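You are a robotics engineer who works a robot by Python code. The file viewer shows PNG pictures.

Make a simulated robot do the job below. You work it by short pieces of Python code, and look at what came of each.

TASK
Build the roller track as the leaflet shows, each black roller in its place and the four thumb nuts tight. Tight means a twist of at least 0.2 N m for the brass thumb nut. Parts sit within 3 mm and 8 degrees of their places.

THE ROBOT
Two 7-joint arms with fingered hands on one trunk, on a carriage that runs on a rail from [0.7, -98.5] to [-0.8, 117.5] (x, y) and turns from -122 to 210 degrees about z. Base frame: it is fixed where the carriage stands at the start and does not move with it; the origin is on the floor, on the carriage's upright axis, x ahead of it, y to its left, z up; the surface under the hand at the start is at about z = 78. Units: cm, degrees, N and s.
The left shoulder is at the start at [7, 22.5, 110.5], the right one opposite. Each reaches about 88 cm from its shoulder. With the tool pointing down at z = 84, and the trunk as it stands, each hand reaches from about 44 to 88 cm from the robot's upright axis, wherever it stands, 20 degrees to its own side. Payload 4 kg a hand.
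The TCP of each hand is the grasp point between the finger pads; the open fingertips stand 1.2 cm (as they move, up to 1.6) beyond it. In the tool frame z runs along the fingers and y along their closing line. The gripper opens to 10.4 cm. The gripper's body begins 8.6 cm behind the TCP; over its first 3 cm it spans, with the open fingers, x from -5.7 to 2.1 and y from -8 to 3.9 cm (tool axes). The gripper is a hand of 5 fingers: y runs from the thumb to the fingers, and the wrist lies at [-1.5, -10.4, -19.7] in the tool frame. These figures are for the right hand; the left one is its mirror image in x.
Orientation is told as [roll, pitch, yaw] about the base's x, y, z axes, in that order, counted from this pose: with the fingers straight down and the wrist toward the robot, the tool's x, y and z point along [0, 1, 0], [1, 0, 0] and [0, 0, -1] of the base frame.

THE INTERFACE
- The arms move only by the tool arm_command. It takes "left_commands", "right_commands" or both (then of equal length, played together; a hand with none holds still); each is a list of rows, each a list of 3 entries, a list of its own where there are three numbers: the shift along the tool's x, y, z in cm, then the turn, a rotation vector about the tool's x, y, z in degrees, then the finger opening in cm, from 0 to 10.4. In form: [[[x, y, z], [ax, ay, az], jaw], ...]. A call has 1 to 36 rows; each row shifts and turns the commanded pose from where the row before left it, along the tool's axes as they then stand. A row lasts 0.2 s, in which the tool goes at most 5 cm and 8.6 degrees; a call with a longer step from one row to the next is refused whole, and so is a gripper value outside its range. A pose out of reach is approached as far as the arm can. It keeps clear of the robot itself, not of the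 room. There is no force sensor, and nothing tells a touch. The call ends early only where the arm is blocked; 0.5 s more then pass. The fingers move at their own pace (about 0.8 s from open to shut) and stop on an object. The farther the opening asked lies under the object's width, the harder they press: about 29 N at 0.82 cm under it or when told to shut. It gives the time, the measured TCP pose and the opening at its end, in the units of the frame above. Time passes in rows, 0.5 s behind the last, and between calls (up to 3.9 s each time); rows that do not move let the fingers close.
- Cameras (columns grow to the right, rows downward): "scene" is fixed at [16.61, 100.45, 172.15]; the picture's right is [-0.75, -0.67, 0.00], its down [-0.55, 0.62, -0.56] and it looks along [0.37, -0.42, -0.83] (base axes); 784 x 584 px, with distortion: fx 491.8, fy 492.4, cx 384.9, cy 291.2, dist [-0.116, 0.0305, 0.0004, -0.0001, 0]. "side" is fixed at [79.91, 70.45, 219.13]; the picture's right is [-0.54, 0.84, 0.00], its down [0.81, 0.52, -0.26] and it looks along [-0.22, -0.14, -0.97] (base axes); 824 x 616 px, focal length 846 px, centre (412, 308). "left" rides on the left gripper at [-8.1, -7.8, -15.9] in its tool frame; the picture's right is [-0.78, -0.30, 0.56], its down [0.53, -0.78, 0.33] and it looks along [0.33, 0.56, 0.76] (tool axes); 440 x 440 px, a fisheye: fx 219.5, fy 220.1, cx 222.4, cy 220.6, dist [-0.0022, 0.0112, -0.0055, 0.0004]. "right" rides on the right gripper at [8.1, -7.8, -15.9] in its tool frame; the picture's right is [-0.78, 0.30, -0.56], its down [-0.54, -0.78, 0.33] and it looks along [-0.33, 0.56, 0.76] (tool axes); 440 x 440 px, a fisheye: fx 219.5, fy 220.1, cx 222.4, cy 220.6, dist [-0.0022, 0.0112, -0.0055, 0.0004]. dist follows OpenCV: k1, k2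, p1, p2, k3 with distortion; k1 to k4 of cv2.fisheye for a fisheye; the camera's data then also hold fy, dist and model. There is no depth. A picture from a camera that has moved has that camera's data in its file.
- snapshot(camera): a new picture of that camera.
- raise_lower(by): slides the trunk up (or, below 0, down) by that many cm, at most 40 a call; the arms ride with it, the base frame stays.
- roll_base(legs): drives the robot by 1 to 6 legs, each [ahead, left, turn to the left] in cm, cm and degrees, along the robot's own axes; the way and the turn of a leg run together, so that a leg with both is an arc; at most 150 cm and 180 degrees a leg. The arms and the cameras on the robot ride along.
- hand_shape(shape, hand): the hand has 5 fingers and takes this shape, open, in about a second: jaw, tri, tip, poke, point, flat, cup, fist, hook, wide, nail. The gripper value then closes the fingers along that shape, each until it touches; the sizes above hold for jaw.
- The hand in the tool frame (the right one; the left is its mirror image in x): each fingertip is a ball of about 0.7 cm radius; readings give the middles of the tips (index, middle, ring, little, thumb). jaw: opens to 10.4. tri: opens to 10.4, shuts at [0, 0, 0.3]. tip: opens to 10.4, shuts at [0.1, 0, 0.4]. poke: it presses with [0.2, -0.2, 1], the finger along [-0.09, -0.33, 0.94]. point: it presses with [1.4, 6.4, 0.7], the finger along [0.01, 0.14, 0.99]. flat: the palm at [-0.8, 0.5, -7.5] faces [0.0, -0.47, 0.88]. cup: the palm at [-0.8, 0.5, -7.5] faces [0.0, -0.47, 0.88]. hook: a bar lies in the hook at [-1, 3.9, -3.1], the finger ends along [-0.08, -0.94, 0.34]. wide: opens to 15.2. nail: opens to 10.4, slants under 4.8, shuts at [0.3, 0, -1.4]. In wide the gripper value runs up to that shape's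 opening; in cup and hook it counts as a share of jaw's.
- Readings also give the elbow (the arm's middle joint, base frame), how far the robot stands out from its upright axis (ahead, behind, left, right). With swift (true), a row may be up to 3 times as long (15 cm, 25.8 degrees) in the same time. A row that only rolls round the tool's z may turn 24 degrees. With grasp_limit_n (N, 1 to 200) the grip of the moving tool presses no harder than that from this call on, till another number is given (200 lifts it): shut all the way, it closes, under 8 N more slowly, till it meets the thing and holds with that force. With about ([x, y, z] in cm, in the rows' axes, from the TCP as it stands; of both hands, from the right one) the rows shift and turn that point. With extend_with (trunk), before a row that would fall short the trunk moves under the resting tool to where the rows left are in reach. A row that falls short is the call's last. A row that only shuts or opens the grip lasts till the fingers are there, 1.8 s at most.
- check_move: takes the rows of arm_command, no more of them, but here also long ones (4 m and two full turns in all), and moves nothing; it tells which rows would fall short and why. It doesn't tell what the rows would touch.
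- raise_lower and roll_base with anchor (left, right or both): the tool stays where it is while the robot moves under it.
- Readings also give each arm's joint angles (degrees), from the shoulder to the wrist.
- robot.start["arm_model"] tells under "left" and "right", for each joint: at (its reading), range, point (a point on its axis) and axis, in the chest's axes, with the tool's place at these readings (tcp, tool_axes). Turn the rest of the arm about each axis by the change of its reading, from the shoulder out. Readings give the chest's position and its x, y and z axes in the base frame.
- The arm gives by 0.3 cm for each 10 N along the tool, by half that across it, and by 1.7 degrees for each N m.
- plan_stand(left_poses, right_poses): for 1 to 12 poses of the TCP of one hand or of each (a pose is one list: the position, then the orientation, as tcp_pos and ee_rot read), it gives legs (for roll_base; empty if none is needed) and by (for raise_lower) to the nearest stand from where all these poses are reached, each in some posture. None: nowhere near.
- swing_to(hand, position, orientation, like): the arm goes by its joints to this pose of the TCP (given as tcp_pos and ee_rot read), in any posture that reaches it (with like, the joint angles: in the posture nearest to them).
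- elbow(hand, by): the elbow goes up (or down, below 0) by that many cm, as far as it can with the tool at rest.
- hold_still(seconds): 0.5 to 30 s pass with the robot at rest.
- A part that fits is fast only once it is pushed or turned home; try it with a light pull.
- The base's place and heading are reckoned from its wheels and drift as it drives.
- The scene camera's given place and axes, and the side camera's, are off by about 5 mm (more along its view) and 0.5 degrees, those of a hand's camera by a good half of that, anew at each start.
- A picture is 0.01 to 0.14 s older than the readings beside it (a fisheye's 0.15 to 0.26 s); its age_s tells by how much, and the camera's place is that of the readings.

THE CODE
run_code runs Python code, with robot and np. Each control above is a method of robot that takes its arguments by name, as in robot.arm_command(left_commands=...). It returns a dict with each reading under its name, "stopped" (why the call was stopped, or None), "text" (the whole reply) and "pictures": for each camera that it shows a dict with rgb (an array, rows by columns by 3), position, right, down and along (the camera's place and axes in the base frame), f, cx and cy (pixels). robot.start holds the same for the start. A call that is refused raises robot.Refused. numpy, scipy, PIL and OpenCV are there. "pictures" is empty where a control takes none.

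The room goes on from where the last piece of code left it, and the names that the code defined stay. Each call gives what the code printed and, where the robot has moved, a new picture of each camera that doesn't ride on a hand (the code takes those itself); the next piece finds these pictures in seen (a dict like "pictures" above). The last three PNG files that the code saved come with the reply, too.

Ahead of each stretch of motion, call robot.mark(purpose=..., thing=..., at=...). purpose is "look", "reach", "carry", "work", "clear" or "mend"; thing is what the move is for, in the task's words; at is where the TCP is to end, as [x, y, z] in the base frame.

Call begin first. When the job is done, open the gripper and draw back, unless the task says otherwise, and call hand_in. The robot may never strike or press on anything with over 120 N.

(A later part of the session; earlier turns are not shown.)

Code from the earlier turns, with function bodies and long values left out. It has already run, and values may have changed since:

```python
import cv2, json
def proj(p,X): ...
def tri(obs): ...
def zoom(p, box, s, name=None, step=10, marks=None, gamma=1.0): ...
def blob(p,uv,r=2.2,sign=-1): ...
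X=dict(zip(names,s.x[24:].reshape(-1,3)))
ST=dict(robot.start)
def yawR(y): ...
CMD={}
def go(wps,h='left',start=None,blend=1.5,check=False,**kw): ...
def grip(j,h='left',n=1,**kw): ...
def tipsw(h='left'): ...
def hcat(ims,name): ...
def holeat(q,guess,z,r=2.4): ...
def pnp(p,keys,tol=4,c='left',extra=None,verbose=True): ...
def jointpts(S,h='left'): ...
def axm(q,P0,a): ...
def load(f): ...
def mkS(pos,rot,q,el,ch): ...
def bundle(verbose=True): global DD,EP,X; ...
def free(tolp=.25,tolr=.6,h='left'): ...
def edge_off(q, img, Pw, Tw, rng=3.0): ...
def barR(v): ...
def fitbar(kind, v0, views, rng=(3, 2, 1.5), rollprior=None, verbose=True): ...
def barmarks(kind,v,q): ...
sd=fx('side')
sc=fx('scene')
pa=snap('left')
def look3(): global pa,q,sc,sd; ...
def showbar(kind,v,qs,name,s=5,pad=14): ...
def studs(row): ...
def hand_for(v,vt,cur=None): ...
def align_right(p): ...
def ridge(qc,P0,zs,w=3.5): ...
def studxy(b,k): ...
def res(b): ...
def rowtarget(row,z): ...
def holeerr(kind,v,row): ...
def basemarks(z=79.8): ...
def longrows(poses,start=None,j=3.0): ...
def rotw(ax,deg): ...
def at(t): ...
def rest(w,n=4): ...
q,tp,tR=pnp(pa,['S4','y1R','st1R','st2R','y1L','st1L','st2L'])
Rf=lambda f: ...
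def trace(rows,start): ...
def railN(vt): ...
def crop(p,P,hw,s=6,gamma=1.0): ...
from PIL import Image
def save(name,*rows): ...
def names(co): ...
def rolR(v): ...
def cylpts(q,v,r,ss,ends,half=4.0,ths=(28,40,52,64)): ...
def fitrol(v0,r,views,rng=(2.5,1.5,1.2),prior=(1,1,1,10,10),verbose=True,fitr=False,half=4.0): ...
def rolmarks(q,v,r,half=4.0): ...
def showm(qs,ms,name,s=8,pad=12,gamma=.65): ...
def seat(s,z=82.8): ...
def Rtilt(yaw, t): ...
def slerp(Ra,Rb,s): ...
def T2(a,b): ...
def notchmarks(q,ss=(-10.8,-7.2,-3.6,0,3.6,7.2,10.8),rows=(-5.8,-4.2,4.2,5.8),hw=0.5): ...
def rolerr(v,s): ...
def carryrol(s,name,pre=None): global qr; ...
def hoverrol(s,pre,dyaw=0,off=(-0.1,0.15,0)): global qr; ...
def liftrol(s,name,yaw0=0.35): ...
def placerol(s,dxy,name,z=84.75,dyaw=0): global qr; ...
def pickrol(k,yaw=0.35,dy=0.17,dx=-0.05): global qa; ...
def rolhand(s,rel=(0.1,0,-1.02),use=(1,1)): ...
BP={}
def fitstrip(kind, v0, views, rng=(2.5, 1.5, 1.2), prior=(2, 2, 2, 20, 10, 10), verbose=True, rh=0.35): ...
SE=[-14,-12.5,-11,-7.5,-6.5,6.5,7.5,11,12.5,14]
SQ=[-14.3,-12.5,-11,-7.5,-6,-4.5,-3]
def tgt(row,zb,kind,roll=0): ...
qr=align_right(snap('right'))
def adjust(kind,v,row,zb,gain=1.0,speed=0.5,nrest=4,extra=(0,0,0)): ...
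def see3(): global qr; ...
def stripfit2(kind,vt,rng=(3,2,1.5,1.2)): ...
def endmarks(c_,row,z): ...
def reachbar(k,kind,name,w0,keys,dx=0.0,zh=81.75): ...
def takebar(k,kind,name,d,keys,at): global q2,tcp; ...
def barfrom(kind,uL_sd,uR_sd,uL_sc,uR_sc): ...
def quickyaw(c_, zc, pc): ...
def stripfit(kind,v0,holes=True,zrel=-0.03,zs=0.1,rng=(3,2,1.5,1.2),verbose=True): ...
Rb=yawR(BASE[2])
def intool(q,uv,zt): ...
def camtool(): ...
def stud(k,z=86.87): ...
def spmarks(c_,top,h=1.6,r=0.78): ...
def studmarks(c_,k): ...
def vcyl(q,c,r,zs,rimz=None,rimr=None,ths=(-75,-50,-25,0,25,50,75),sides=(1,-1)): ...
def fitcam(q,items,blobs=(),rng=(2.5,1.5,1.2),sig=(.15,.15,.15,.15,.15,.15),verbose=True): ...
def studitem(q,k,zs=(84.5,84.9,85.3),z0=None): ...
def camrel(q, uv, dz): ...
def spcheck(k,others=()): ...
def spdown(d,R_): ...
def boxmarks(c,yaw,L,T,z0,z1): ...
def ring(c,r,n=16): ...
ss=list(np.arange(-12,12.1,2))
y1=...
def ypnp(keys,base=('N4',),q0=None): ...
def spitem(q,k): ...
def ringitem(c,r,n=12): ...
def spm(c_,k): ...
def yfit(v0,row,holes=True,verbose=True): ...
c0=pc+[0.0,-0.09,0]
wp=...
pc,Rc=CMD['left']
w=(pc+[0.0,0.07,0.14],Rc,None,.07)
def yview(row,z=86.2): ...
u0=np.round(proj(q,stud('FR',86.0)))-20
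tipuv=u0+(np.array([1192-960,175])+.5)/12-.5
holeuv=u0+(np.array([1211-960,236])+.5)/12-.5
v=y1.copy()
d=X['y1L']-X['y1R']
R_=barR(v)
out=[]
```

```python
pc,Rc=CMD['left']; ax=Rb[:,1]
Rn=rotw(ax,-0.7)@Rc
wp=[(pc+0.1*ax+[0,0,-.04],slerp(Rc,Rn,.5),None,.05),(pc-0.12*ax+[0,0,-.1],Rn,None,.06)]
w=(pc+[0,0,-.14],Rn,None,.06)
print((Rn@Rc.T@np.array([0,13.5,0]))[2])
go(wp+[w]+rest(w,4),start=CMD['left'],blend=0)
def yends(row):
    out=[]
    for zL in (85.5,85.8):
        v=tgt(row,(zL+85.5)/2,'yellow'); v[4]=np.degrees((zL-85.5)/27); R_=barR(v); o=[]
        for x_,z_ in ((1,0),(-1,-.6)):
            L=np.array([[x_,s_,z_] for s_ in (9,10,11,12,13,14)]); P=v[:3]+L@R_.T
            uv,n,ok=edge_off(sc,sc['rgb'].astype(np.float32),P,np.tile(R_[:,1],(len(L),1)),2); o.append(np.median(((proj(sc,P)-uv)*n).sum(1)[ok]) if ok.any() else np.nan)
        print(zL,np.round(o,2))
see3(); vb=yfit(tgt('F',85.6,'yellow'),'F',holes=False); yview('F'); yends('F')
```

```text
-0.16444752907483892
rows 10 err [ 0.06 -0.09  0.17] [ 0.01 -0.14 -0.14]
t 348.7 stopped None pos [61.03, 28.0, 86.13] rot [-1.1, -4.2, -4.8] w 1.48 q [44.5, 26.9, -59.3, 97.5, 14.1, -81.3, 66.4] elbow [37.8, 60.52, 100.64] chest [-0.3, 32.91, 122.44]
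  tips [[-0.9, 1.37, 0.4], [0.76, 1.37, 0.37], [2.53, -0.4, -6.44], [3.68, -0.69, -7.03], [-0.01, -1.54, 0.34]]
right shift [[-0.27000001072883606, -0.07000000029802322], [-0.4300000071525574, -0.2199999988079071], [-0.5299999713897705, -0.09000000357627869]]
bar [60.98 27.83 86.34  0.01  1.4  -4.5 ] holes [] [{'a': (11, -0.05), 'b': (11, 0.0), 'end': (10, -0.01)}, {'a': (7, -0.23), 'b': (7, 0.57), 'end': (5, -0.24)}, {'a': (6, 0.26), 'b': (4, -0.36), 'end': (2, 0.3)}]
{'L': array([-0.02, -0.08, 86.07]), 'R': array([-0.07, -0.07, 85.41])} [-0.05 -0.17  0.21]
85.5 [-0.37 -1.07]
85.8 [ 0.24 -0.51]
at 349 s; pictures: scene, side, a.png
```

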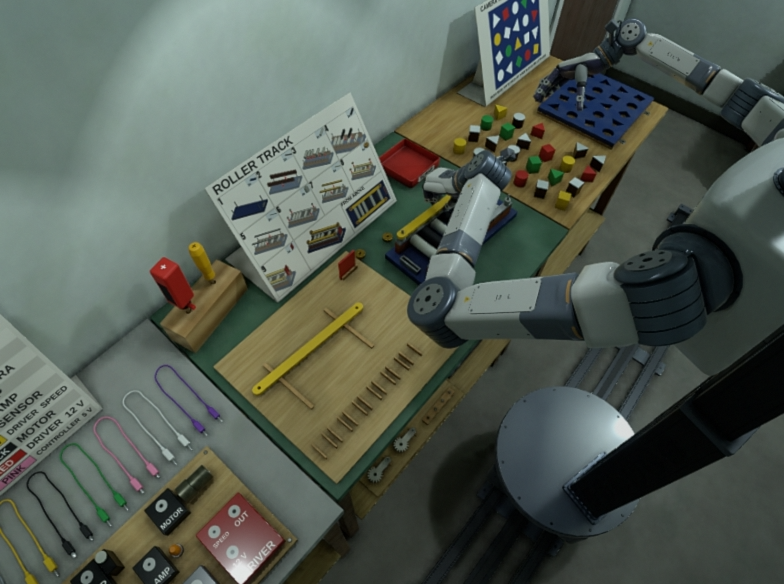

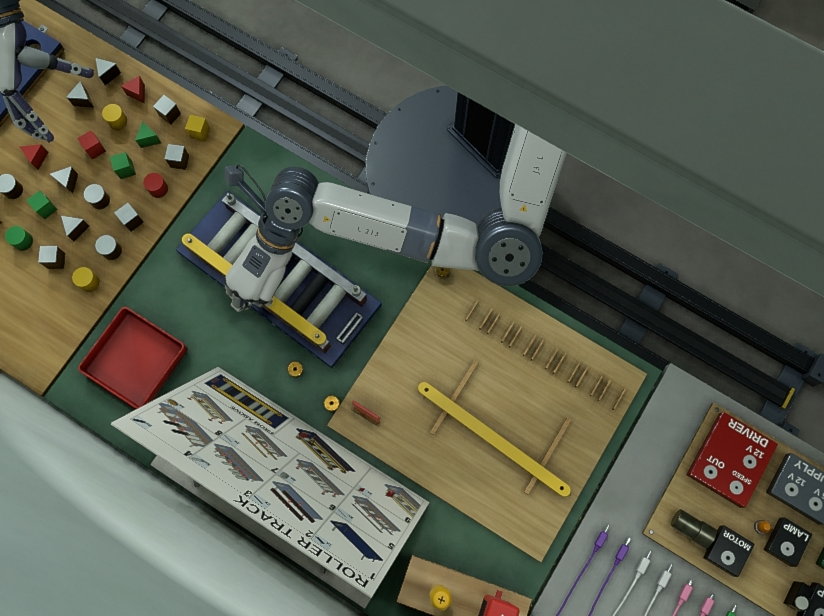

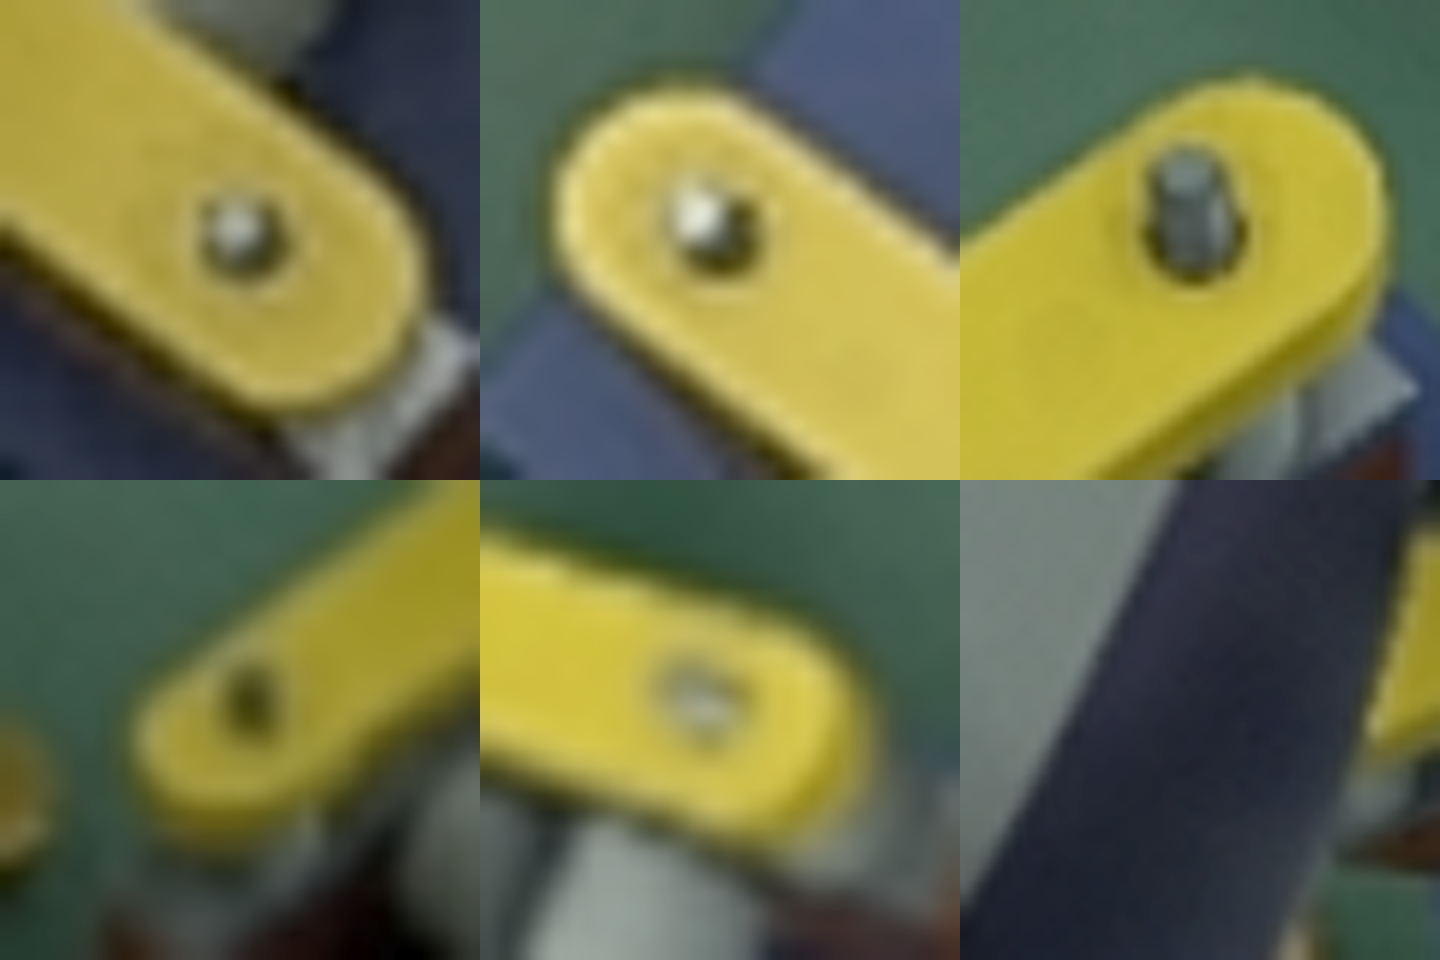

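```python
v=tgt('F',85.5,'yellow'); R_=barR(v)
def em(v,c_,ss): 
    R_=barR(v); return proj(c_,np.array([v[:3]+R_@[x_,s_,z_] for s_ in ss for x_,z_ in ((1,0),(-1,0),(-1,-.6))]))
m=np.vstack([em(v,q,[6,8,10,12,14]),spm(q,'FL')[8:16],spm(q,'NL')])
im=zoom(q,(135,280,215,345),14,step=10,gamma=.7,marks=m)
m=np.vstack([em(v,q,[-6,-8,-10,-12,-14]),spm(q,'FR')])
im2=zoom(q,(335,155,385,220),14,step=10,gamma=.7,marks=m)
hcat([im,im2],'a.png')
Image.fromarray(q['rgb']).resize((1100,1100),Image.BICUBIC).save('b.png')
```

```text
at 349 s; pictures: a.png, b.png
```

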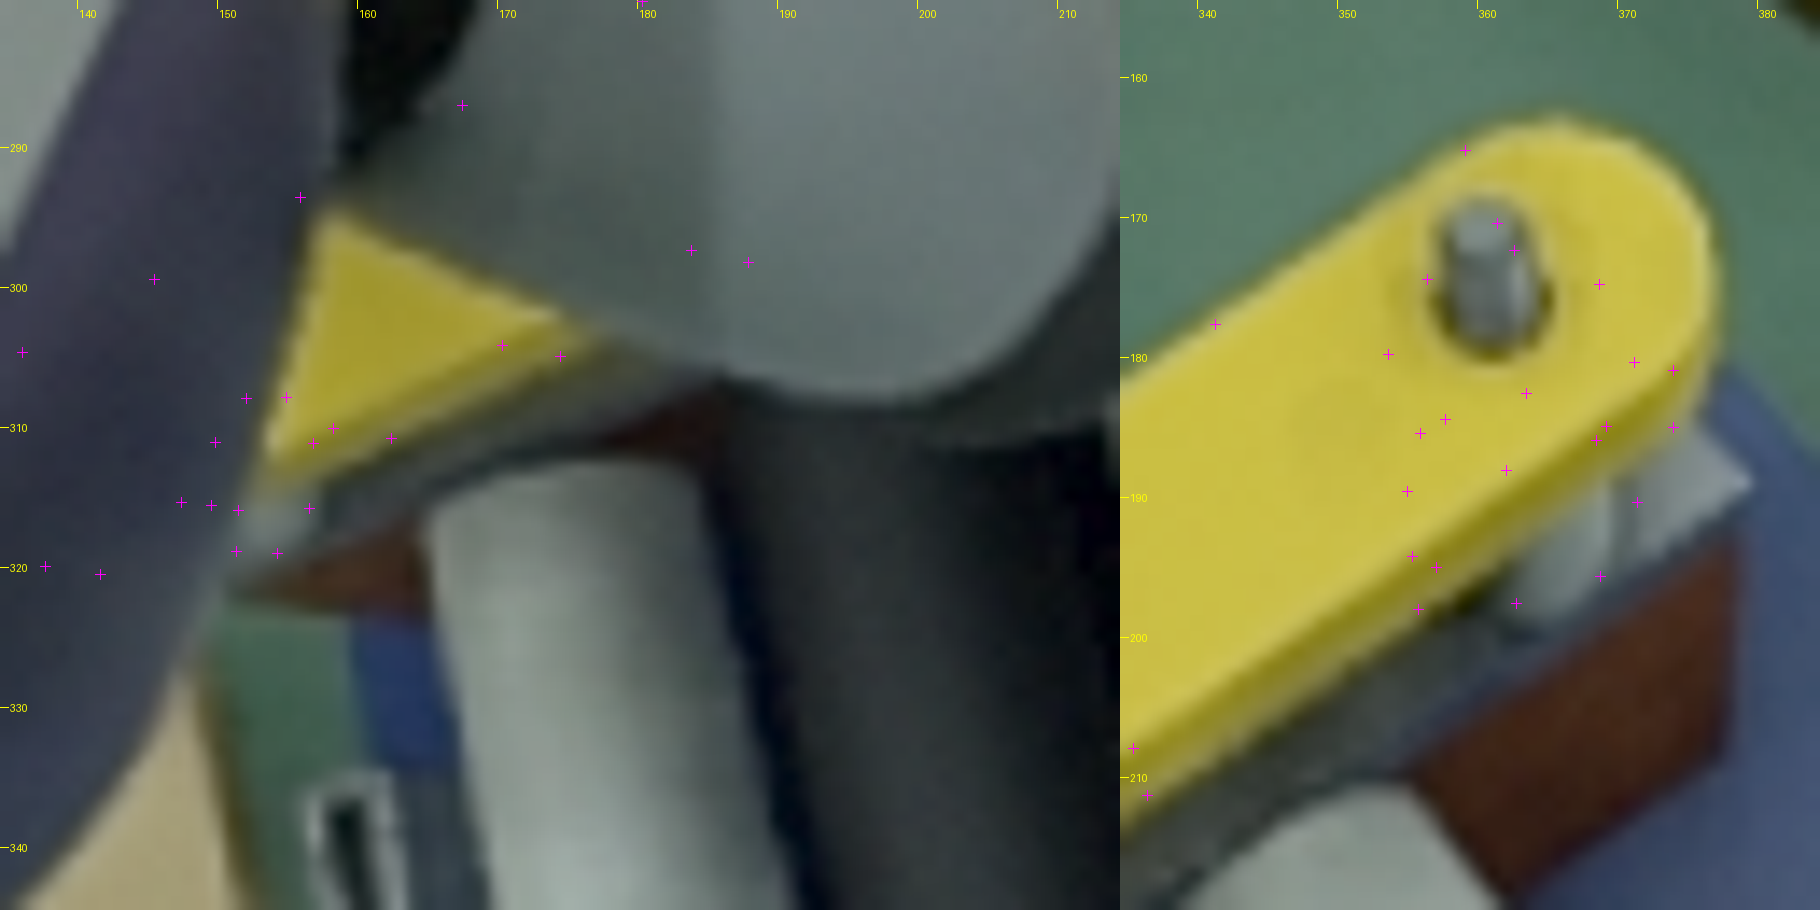

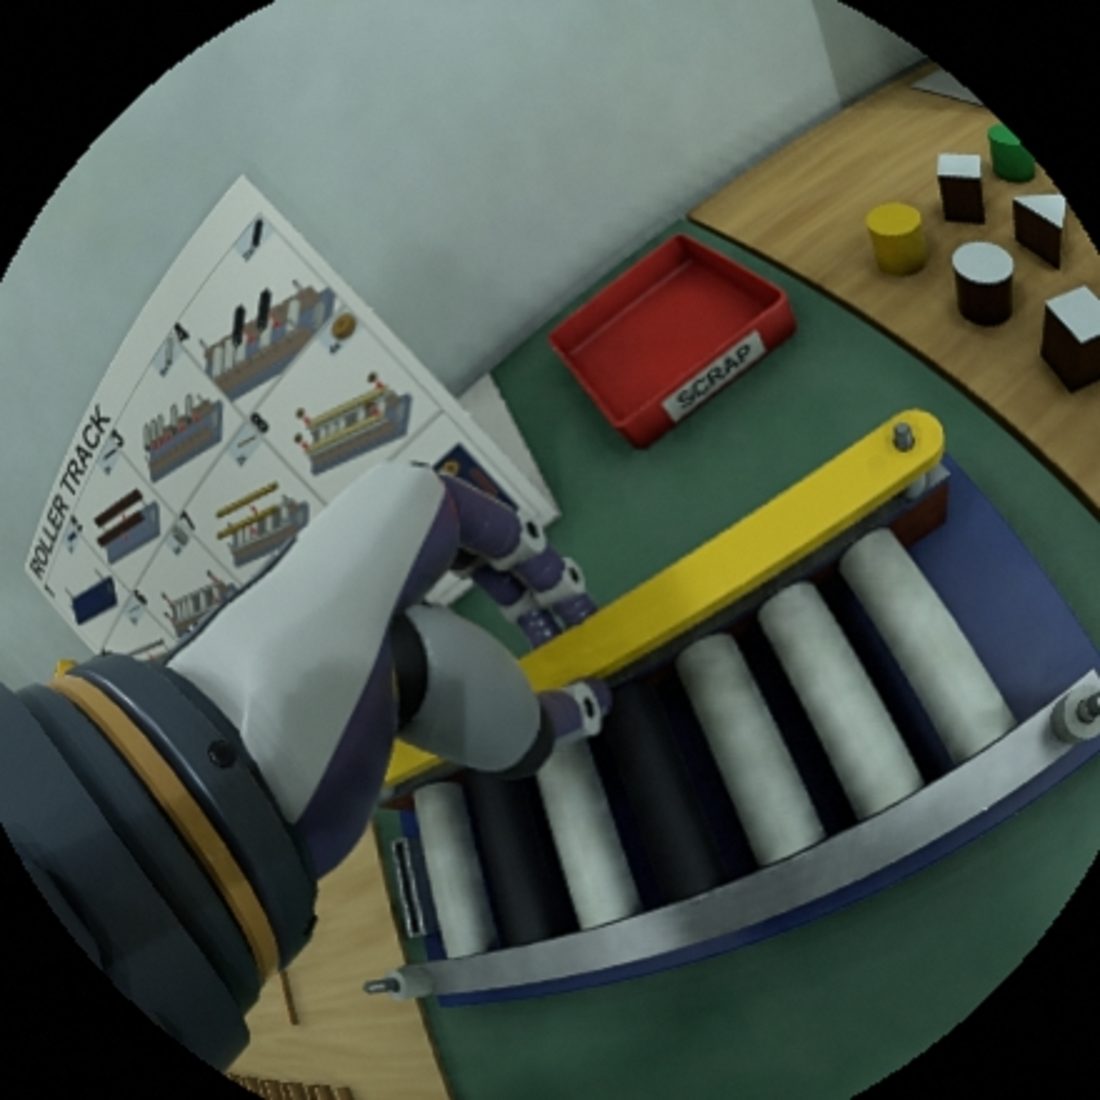

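```python
def sideplane(c_,row,xoff=-1.0,z0=82,z1=88,s=50,gamma=.6):
    v=tgt(row,85.5,'yellow'); R_=barR(v)
    ss=np.arange(16*s,-16*s,-1)/s; zs=z1-np.arange(int((z1-z0)*s*2))/(s*2)
    S_,Z_=np.meshgrid(ss,zs); P=v[:3]*[1,1,0]+xoff*R_[:,0]+S_[...,None]*R_[:,1]+Z_[...,None]*np.array([0,0,1.])
    uv=proj(c_,P).astype(np.float32); out=cv2.remap(c_['rgb'],uv[...,0],uv[...,1],cv2.INTER_CUBIC); out=(255*(out/255.)**gamma).astype(np.uint8)
    for z in (86.1,85.5,83.9):
        r=int((z1-z)*s*2); out[r,::6]=(255,0,255); out[r,1::6]=(255,0,255)
    return out
save('a.png',sideplane(q,'F'),sideplane(sc,'F'))
```

```text
at 349 s; pictures: a.png
```

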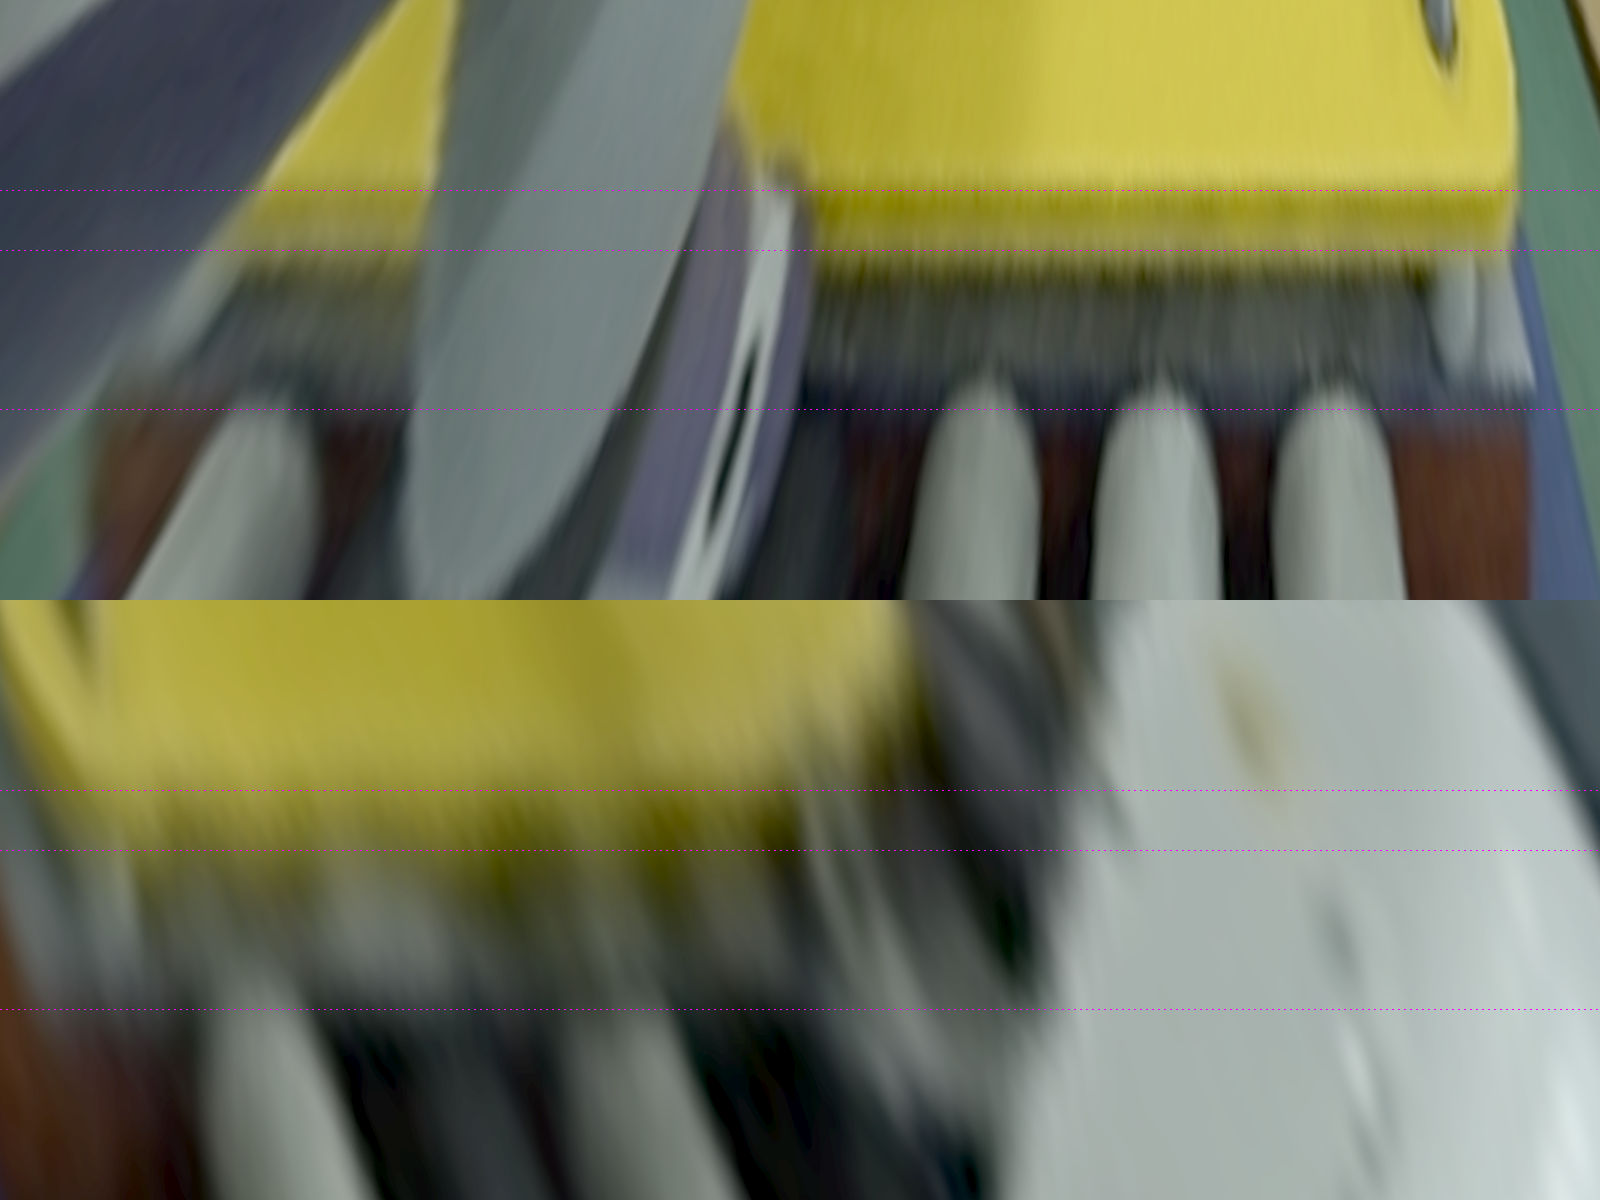

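```python
v=y1.copy(); v[:2]=(X['y1L']+X['y1R'])[:2]/2; d=X['y1L']-X['y1R']; v[5]=np.degrees(np.arctan2(-d[0],d[1]))
y1=fitstrip('yellow',v,[(sd,(1,-1),(),ss,(1,-1)),(sc,(1,-1),(),[],())],prior=(2,2,.05,.5,.3,10)); BP['y1']=y1.copy(); b=y1
for e,s_ in (('L',1),('R',-1)): X['y1'+e]=b[:3]+barR(b)@[0,13.5*s_,0]
X.pop('y2L'); X.pop('y2R')
pc,Rc=CMD['left']; Rg=yawR(b[5])
robot.mark(purpose='clear',thing='yellow guide',at=(pc+[0,0,4.5]).tolist())
go([(pc+[0,0,.12],Rc,2.9,.2)],start=CMD['left']); 
see3(); yends('F'); save('b.png',sideplane(q,'F'))
w=(np.array([b[0]+0.03,b[1]+0.25,81.8]),Rg,2.7,1.2)
robot.mark(purpose='reach',thing='yellow guide',at=[b[0],b[1],80.1])
path=[(pc+[0,0,2.2],Rc,2.9,2.0),(pc+[-.2,6,4.6],slerp(Rc,Rg,.5),2.7,3.5),(np.array([60.3,50,90.3]),Rg,2.7,4.6),(np.array([b[0],b[1]-1.0,85.5]),Rg,2.7,4.5),w]+rest(w,4)
go(path,start=CMD['left'],blend=2)
see3(); q2,tcp,Rm=pnp(pa,['N4']); q2,tcp,Rm=ypnp(['y1R','y1L'],q0=q2)
tw=tcp+np.array(ST['left_fingertips'])[[0,1,4]]@Rm.T; print('tips rel',((tw-b[:3])@barR(b)).round(2),CMD['left'][0])
yends('F')
save('a.png',[crop(sd,stud('F'+e,86.2),12,20,.8) for e in 'LR'],[crop(sc,stud('F'+e,86),12,20,.8) for e in 'LR'])
for e in 'LR':
    print(e,tri([(sd,blob(sd,proj(sd,stud('F'+e)),1.6,sign=1)),(sc,proj(sc,stud('F'+e)))]))
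vb=fitstrip('yellow',tgt('F',85.5,'yellow'),[(sd,(),(),list(np.arange(-14,14.1,2)),(1,-1)),(sc,(),(),list(np.arange(-14,14.1,2)),(1,-1)),(qr,(),(),list(np.arange(-14,10,2.)),(-1,))],prior=(2,2,2,.3,3,10)); print(holeerr('yellow',vb,'F'))
```

```text
bar [59.87 73.88 80.03  0.3   0.07 -3.87] holes [[0.1, -0.1], [0.0, -0.1], [-0.0, 0.1], [0.1, -0.0]] [{'a': (13, -0.07), 'b': (13, 0.34), 'end': (10, -0.0)}]
rows 3 err [ 0.01 -0.01 -0.08] [ 0.02 -0.04 -0.14]
t 350.1 stopped None pos [60.98, 28.08, 86.0] rot [-1.1, -4.1, -4.8] w 3.13 q [44.4, 26.8, -59.4, 97.3, 13.9, -81.1, 66.5] elbow [37.72, 60.2, 101.08] chest [-0.24, 32.94, 122.38]
  tips [[-0.89, 2.09, 0.39], [0.88, 2.2, 0.26], [2.57, -0.69, -5.56], [3.69, -0.86, -6.15], [-0.02, -2.33, 0.33]]
right shift [[-0.3799999952316284, -0.029999999329447746], [-0.5699999928474426, -0.019999999552965164], [-0.6499999761581421, 0.10000000149011612]]
85.5 [-0.38 -0.86]
85.8 [ 0.24 -0.32]
rows 19 err [-0.08 -0.04  0.11] [ 0.3  -0.02  0.07]
t 354.0 stopped None pos [59.82, 74.09, 81.91] rot [0.3, 0.0, -3.8] w 2.51 q [16.0, 84.3, -47.5, 92.3, 55.6, -26.0, 39.2] elbow [23.47, 85.12, 118.18] chest [-0.24, 32.94, 122.41]
  tips [[-0.95, 1.96, 0.38], [0.78, 2.07, 0.37], [2.47, -0.67, -5.45], [3.67, -0.92, -6.13], [-0.04, -2.15, 0.33]]
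right shift [[-0.33000001311302185, 0.0], [-0.5299999713897705, -0.009999999776482582], [-0.6299999952316284, 0.10000000149011612]]
pnp ['N4'] d [ 0.01 -0.06  0.07 -0.07 -0.02 -0.01] res [0.06] tcp [59.83 74.03 81.98]
pnp ['N4'] d [ 0.3  -0.54 -1.66 -2.86  0.04  0.5 ] res [0.34 1.05 0.24] tcp [60.12 73.55 80.25]
tips rel [[ 2.24 -1.26 -0.1 ]
 [ 2.33  0.47 -0.17]
 [-1.88 -0.39 -0.12]] [59.9  74.13 81.8 ]
85.5 [-0.38 -1.14]
85.8 [ 0.23 -0.6 ]
L (array([61.87, 41.34, 87.06]), [array([0.4, 1. ]), array([ 0.7, -0.3])])
R (array([59.99, 14.38, 86.84]), [array([0.1, 0.3]), array([ 0.2, -0.1])])
bar [61.01 27.88 86.51  0.03  1.03 -4.34] holes [] [{'a': (15, -0.03), 'b': (15, -0.01), 'end': (10, 0.13)}, {'a': (15, -0.25), 'b': (15, 0.43), 'end': (10, -0.11)}, {'a': (12, -0.04), 'b': (12, 0.06), 'end': (2, 0.31)}]
{'L': array([-0.02, -0.03, 86.15]), 'R': array([-0.  , -0.03, 85.66])}
at 354 s; pictures: scene, side, b.png, a.png
```

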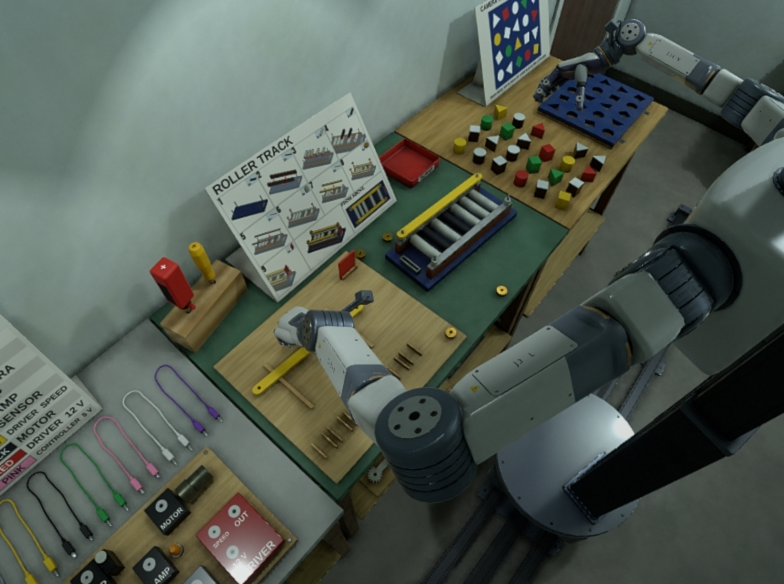

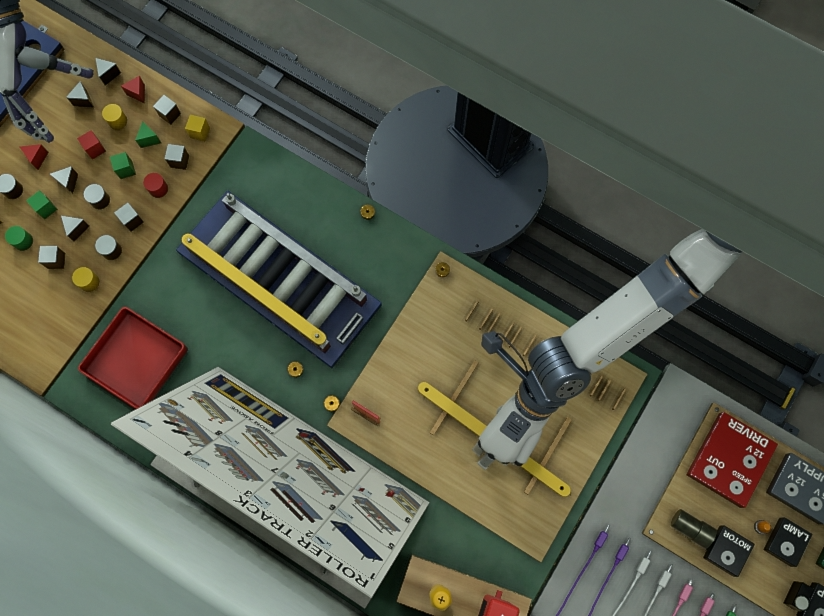

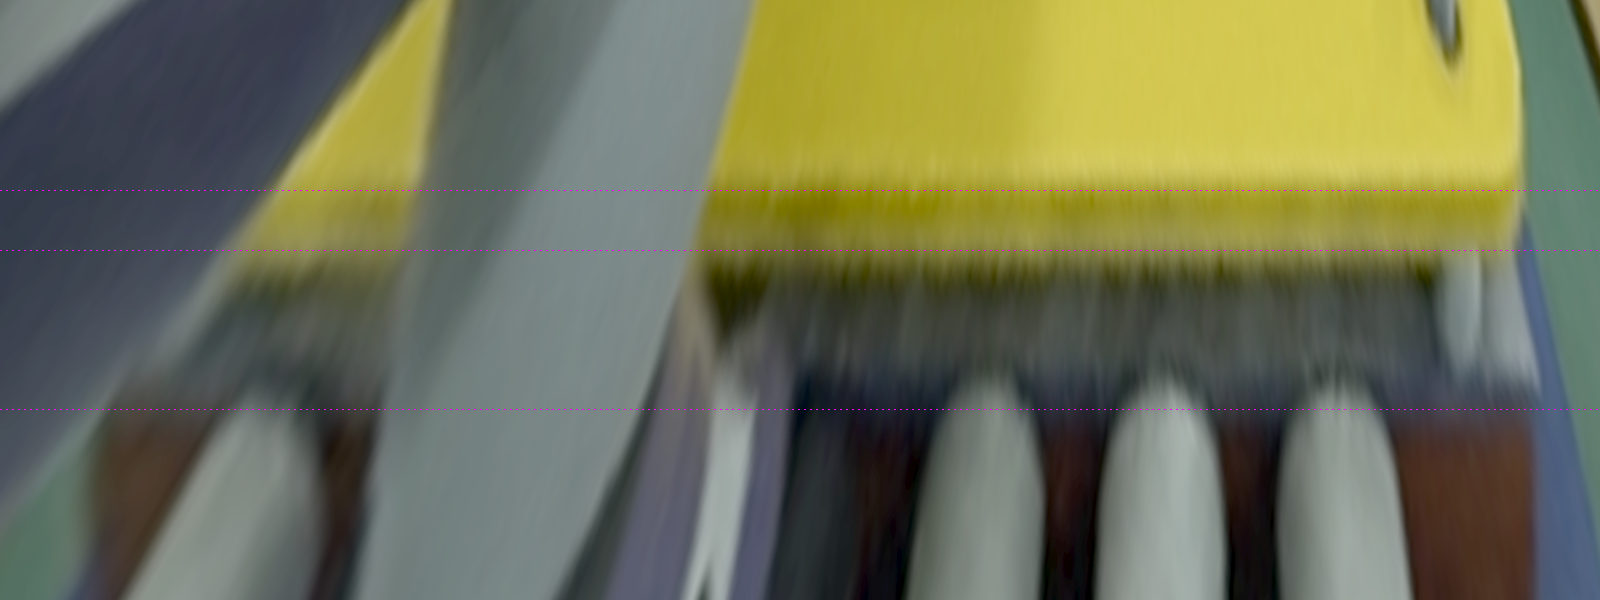

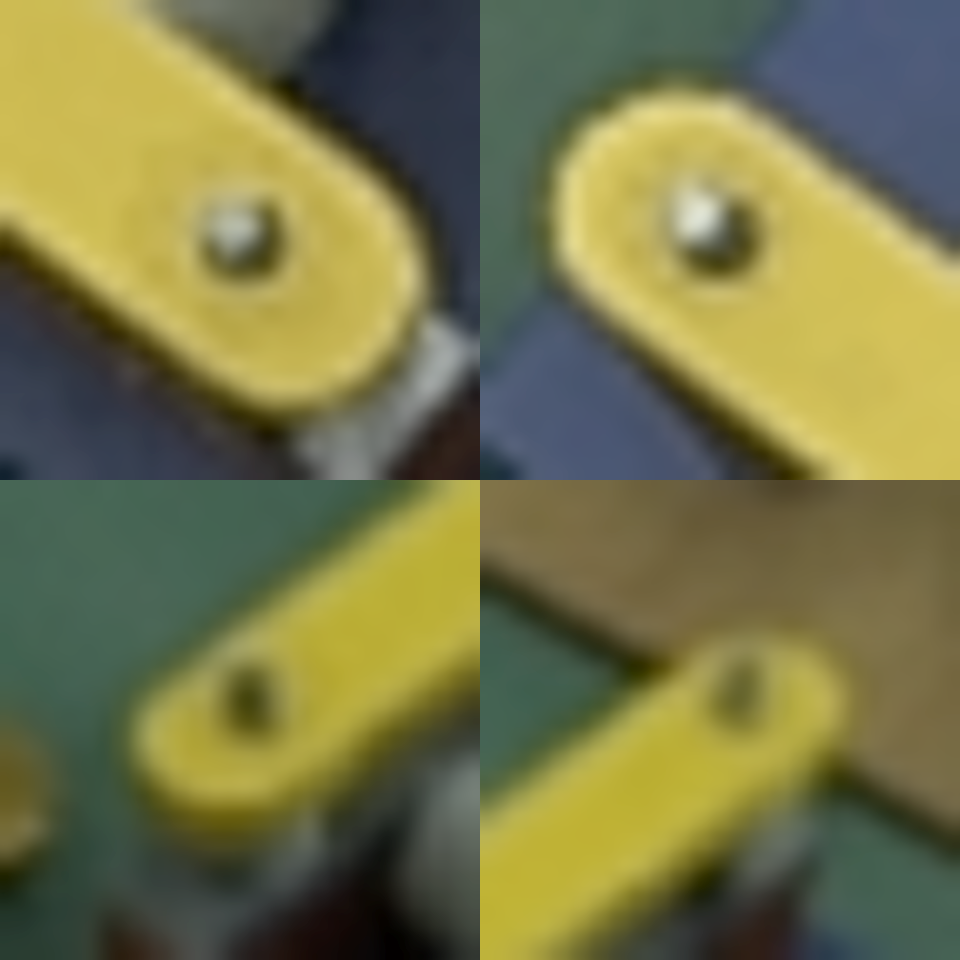

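```python
q2,tcp,Rm=pnp(pa,['N4']); q2,tcp,Rm=ypnp(['y1R'],q0=q2)
tw=tcp+np.array(ST['left_fingertips'])[[0,1,4]]@Rm.T; print('tips rel',((tw-b[:3])@barR(b)).round(2),CMD['left'][0])
zoom(q2,(130,130,420,350),5,'b.png',step=50,marks=np.vstack([barmarks('yellow',y1,q2),proj(q,tipsw()[[0,1,4]])]))
save('a.png',[crop(q,stud('FL',85),30,14,.7)])
```

```text
pnp ['N4'] d [ 0.01 -0.06  0.07 -0.07 -0.02 -0.01] res [0.06] tcp [59.83 74.03 81.98]
pnp ['N4'] d [ 0.07 -0.18  0.02 -0.    0.01  0.06] res [0.04 0.07] tcp [59.89 73.91 81.93]
tips rel [[ 1.96 -0.91  1.52]
 [ 2.07  0.82  1.54]
 [-2.15 -0.01  1.56]] [59.9  74.13 81.8 ]
at 354 s; pictures: b.png, a.png
```

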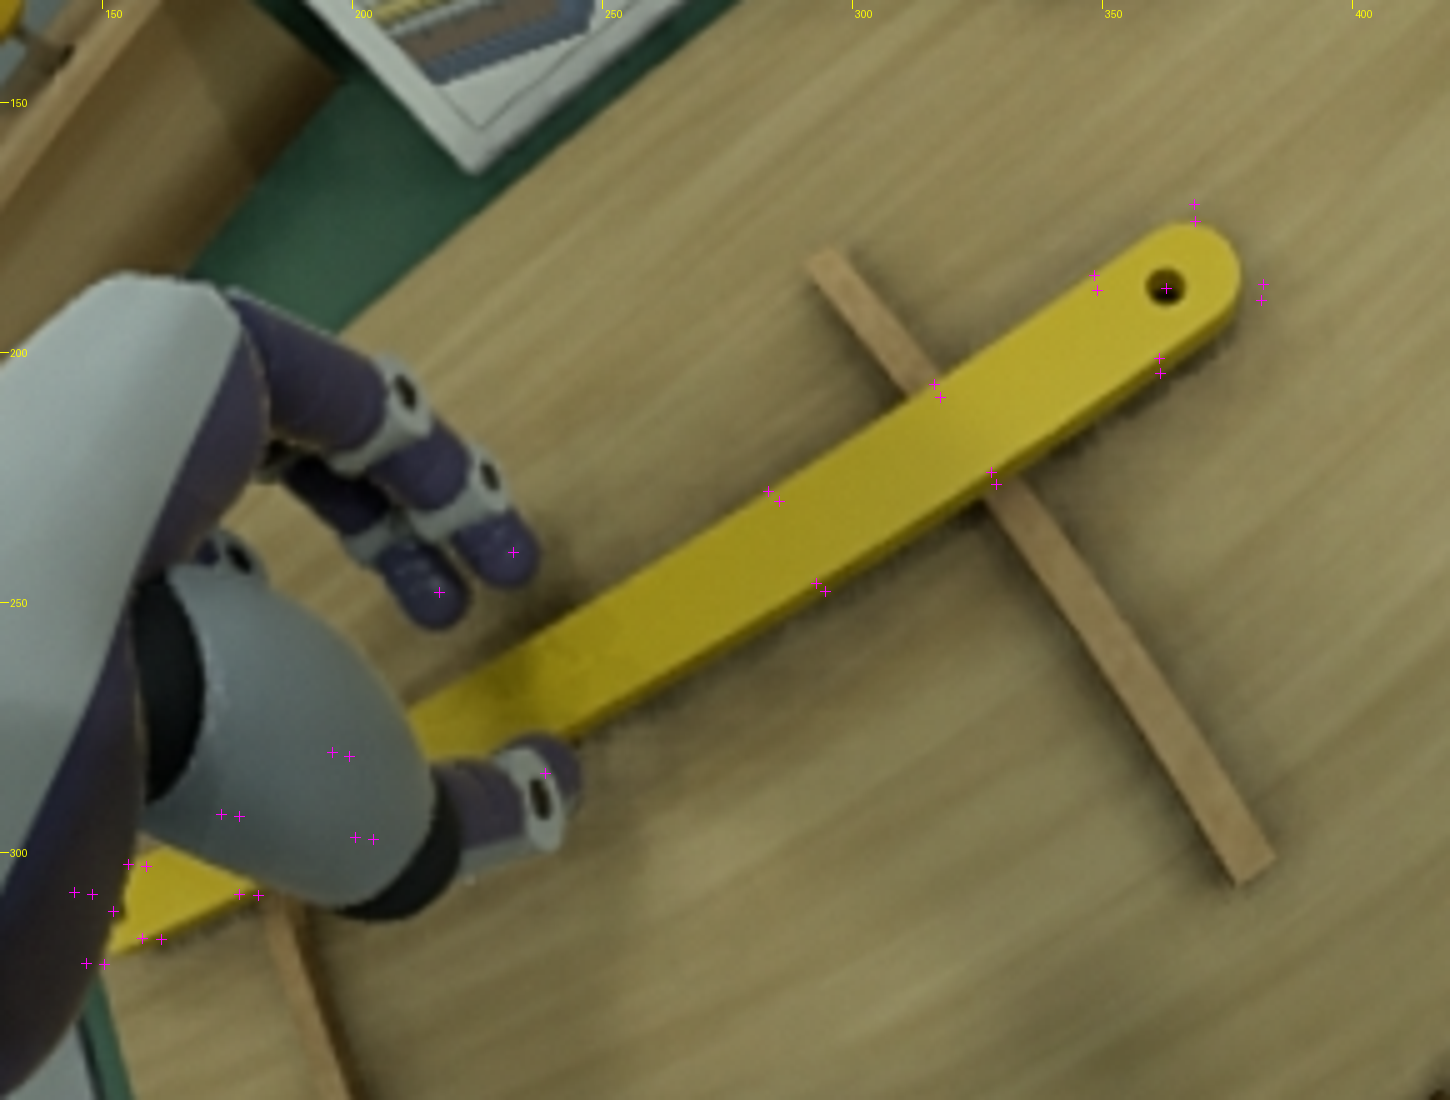

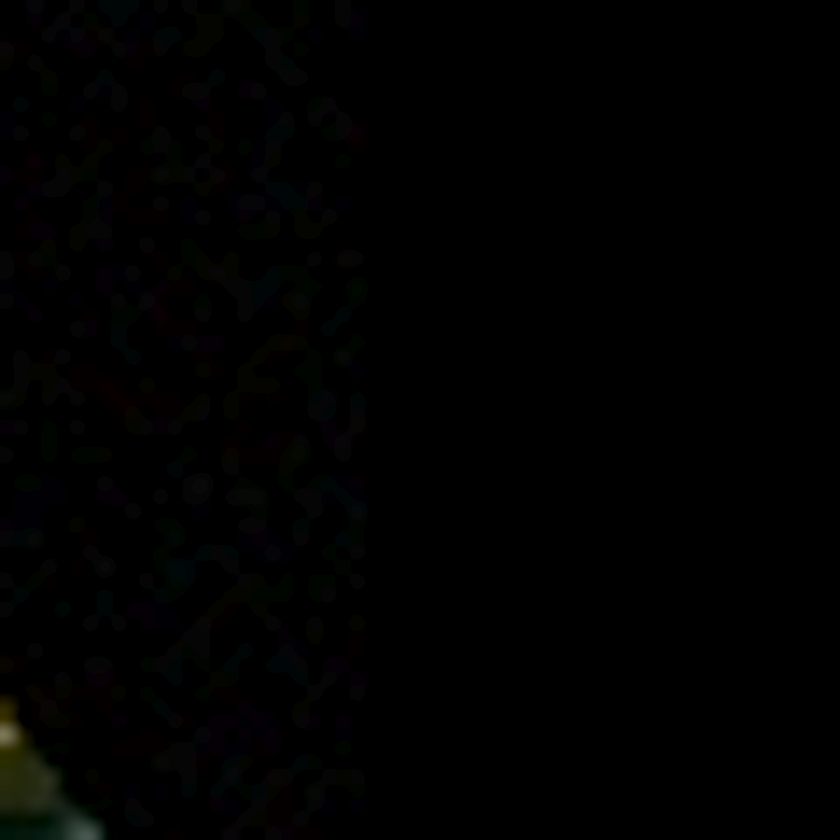

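```python
pc,Rc=CMD['left']; p2_=pc+[0.05,0.06,-1.85]
go([(p2_,Rc,None,0.65)],start=CMD['left'])
grip(0,n=2,grasp_limit_n=15)
robot.mark(purpose='carry',thing='yellow guide',at=[51.0,28.7,86.1])
go([(p2_+[0,0,0.5],Rc,None,0.35),(p2_+[0,0,2.0],Rc,None,0.9)]+rest((p2_+[0,0,2.0],Rc,None),2),start=CMD['left'])
look3()
X.pop('y1L'); X.pop('y1R')
q2,tcp,Rm=pnp(pa,['N4'])
vb=fitstrip('yellow',b+[0.0,0,2,0,0,0],[(sd,(1,-1),(),SE,(1,-1)),(sc,(1,),(),[],()),(q2,(),(-1,),SQ,(-1,))],rng=(4,2.5,1.5,1.2),prior=(2,2,2,.5,5,10)); print('rel',vb[:3]-tcp)
showbar('yellow',vb,[sd,q2],'b.png')
```

```text
rows 5 err [-0.   -0.02 -0.02] [ 0.3  -0.02  0.07]
t 355.2 stopped None pos [59.95, 74.17, 79.93] rot [0.3, 0.0, -3.8] w 2.51 q [15.5, 82.0, -47.9, 90.0, 54.1, -25.0, 39.1] elbow [23.84, 84.7, 116.79] chest [-0.23, 32.94, 122.41]
  tips [[-0.95, 1.96, 0.38], [0.78, 2.07, 0.37], [2.47, -0.67, -5.45], [3.67, -0.92, -6.13], [-0.04, -2.15, 0.33]]
t 356.3 stopped None pos [59.95, 74.19, 79.93] rot [0.2, 0.0, -3.9] w 1.47 q [15.5, 82.0, -47.8, 90.0, 54.0, -25.0, 39.2] elbow [23.84, 84.7, 116.79] chest [-0.23, 32.94, 122.41]
  tips [[-0.93, 1.39, 0.46], [0.87, 1.38, 0.38], [2.42, -0.72, -5.82], [3.61, -0.79, -6.52], [0.12, -1.6, 0.3]]
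rows 6 err [-0.01  0.04  0.04] [ 0.19 -0.11 -0.03]
t 357.7 stopped None pos [59.94, 74.23, 81.99] rot [0.2, -0.1, -3.9] w 1.3 q [16.0, 84.5, -47.3, 92.3, 56.0, -26.0, 38.8] elbow [23.66, 84.81, 118.03] chest [-0.24, 32.94, 122.41]
  tips [[-0.93, 1.39, 0.46], [0.81, 1.38, 0.37], [2.48, -0.49, -6.61], [3.69, -0.58, -7.0], [0.12, -1.6, 0.3]]
pnp ['N4'] d [-0.1   0.   -0.09  0.07  0.03 -0.07] res [0.06] tcp [59.84 74.23 81.9 ]
bar [59.9  74.04 82.1   0.43 -2.34 -5.8 ] holes [[-0.0, -0.0], [0.2, 0.0], [-10.6, 0.1]] [{'a': (10, -0.05), 'b': (10, 0.27), 'end': (10, 0.08)}, {'a': (3, 0.39), 'b': (1, 0.93), 'end': (1, 1.11), 'rim': (6, 0.01)}]
rel [ 0.06 -0.19  0.2 ]
at 358 s; pictures: scene, side, b.png
```

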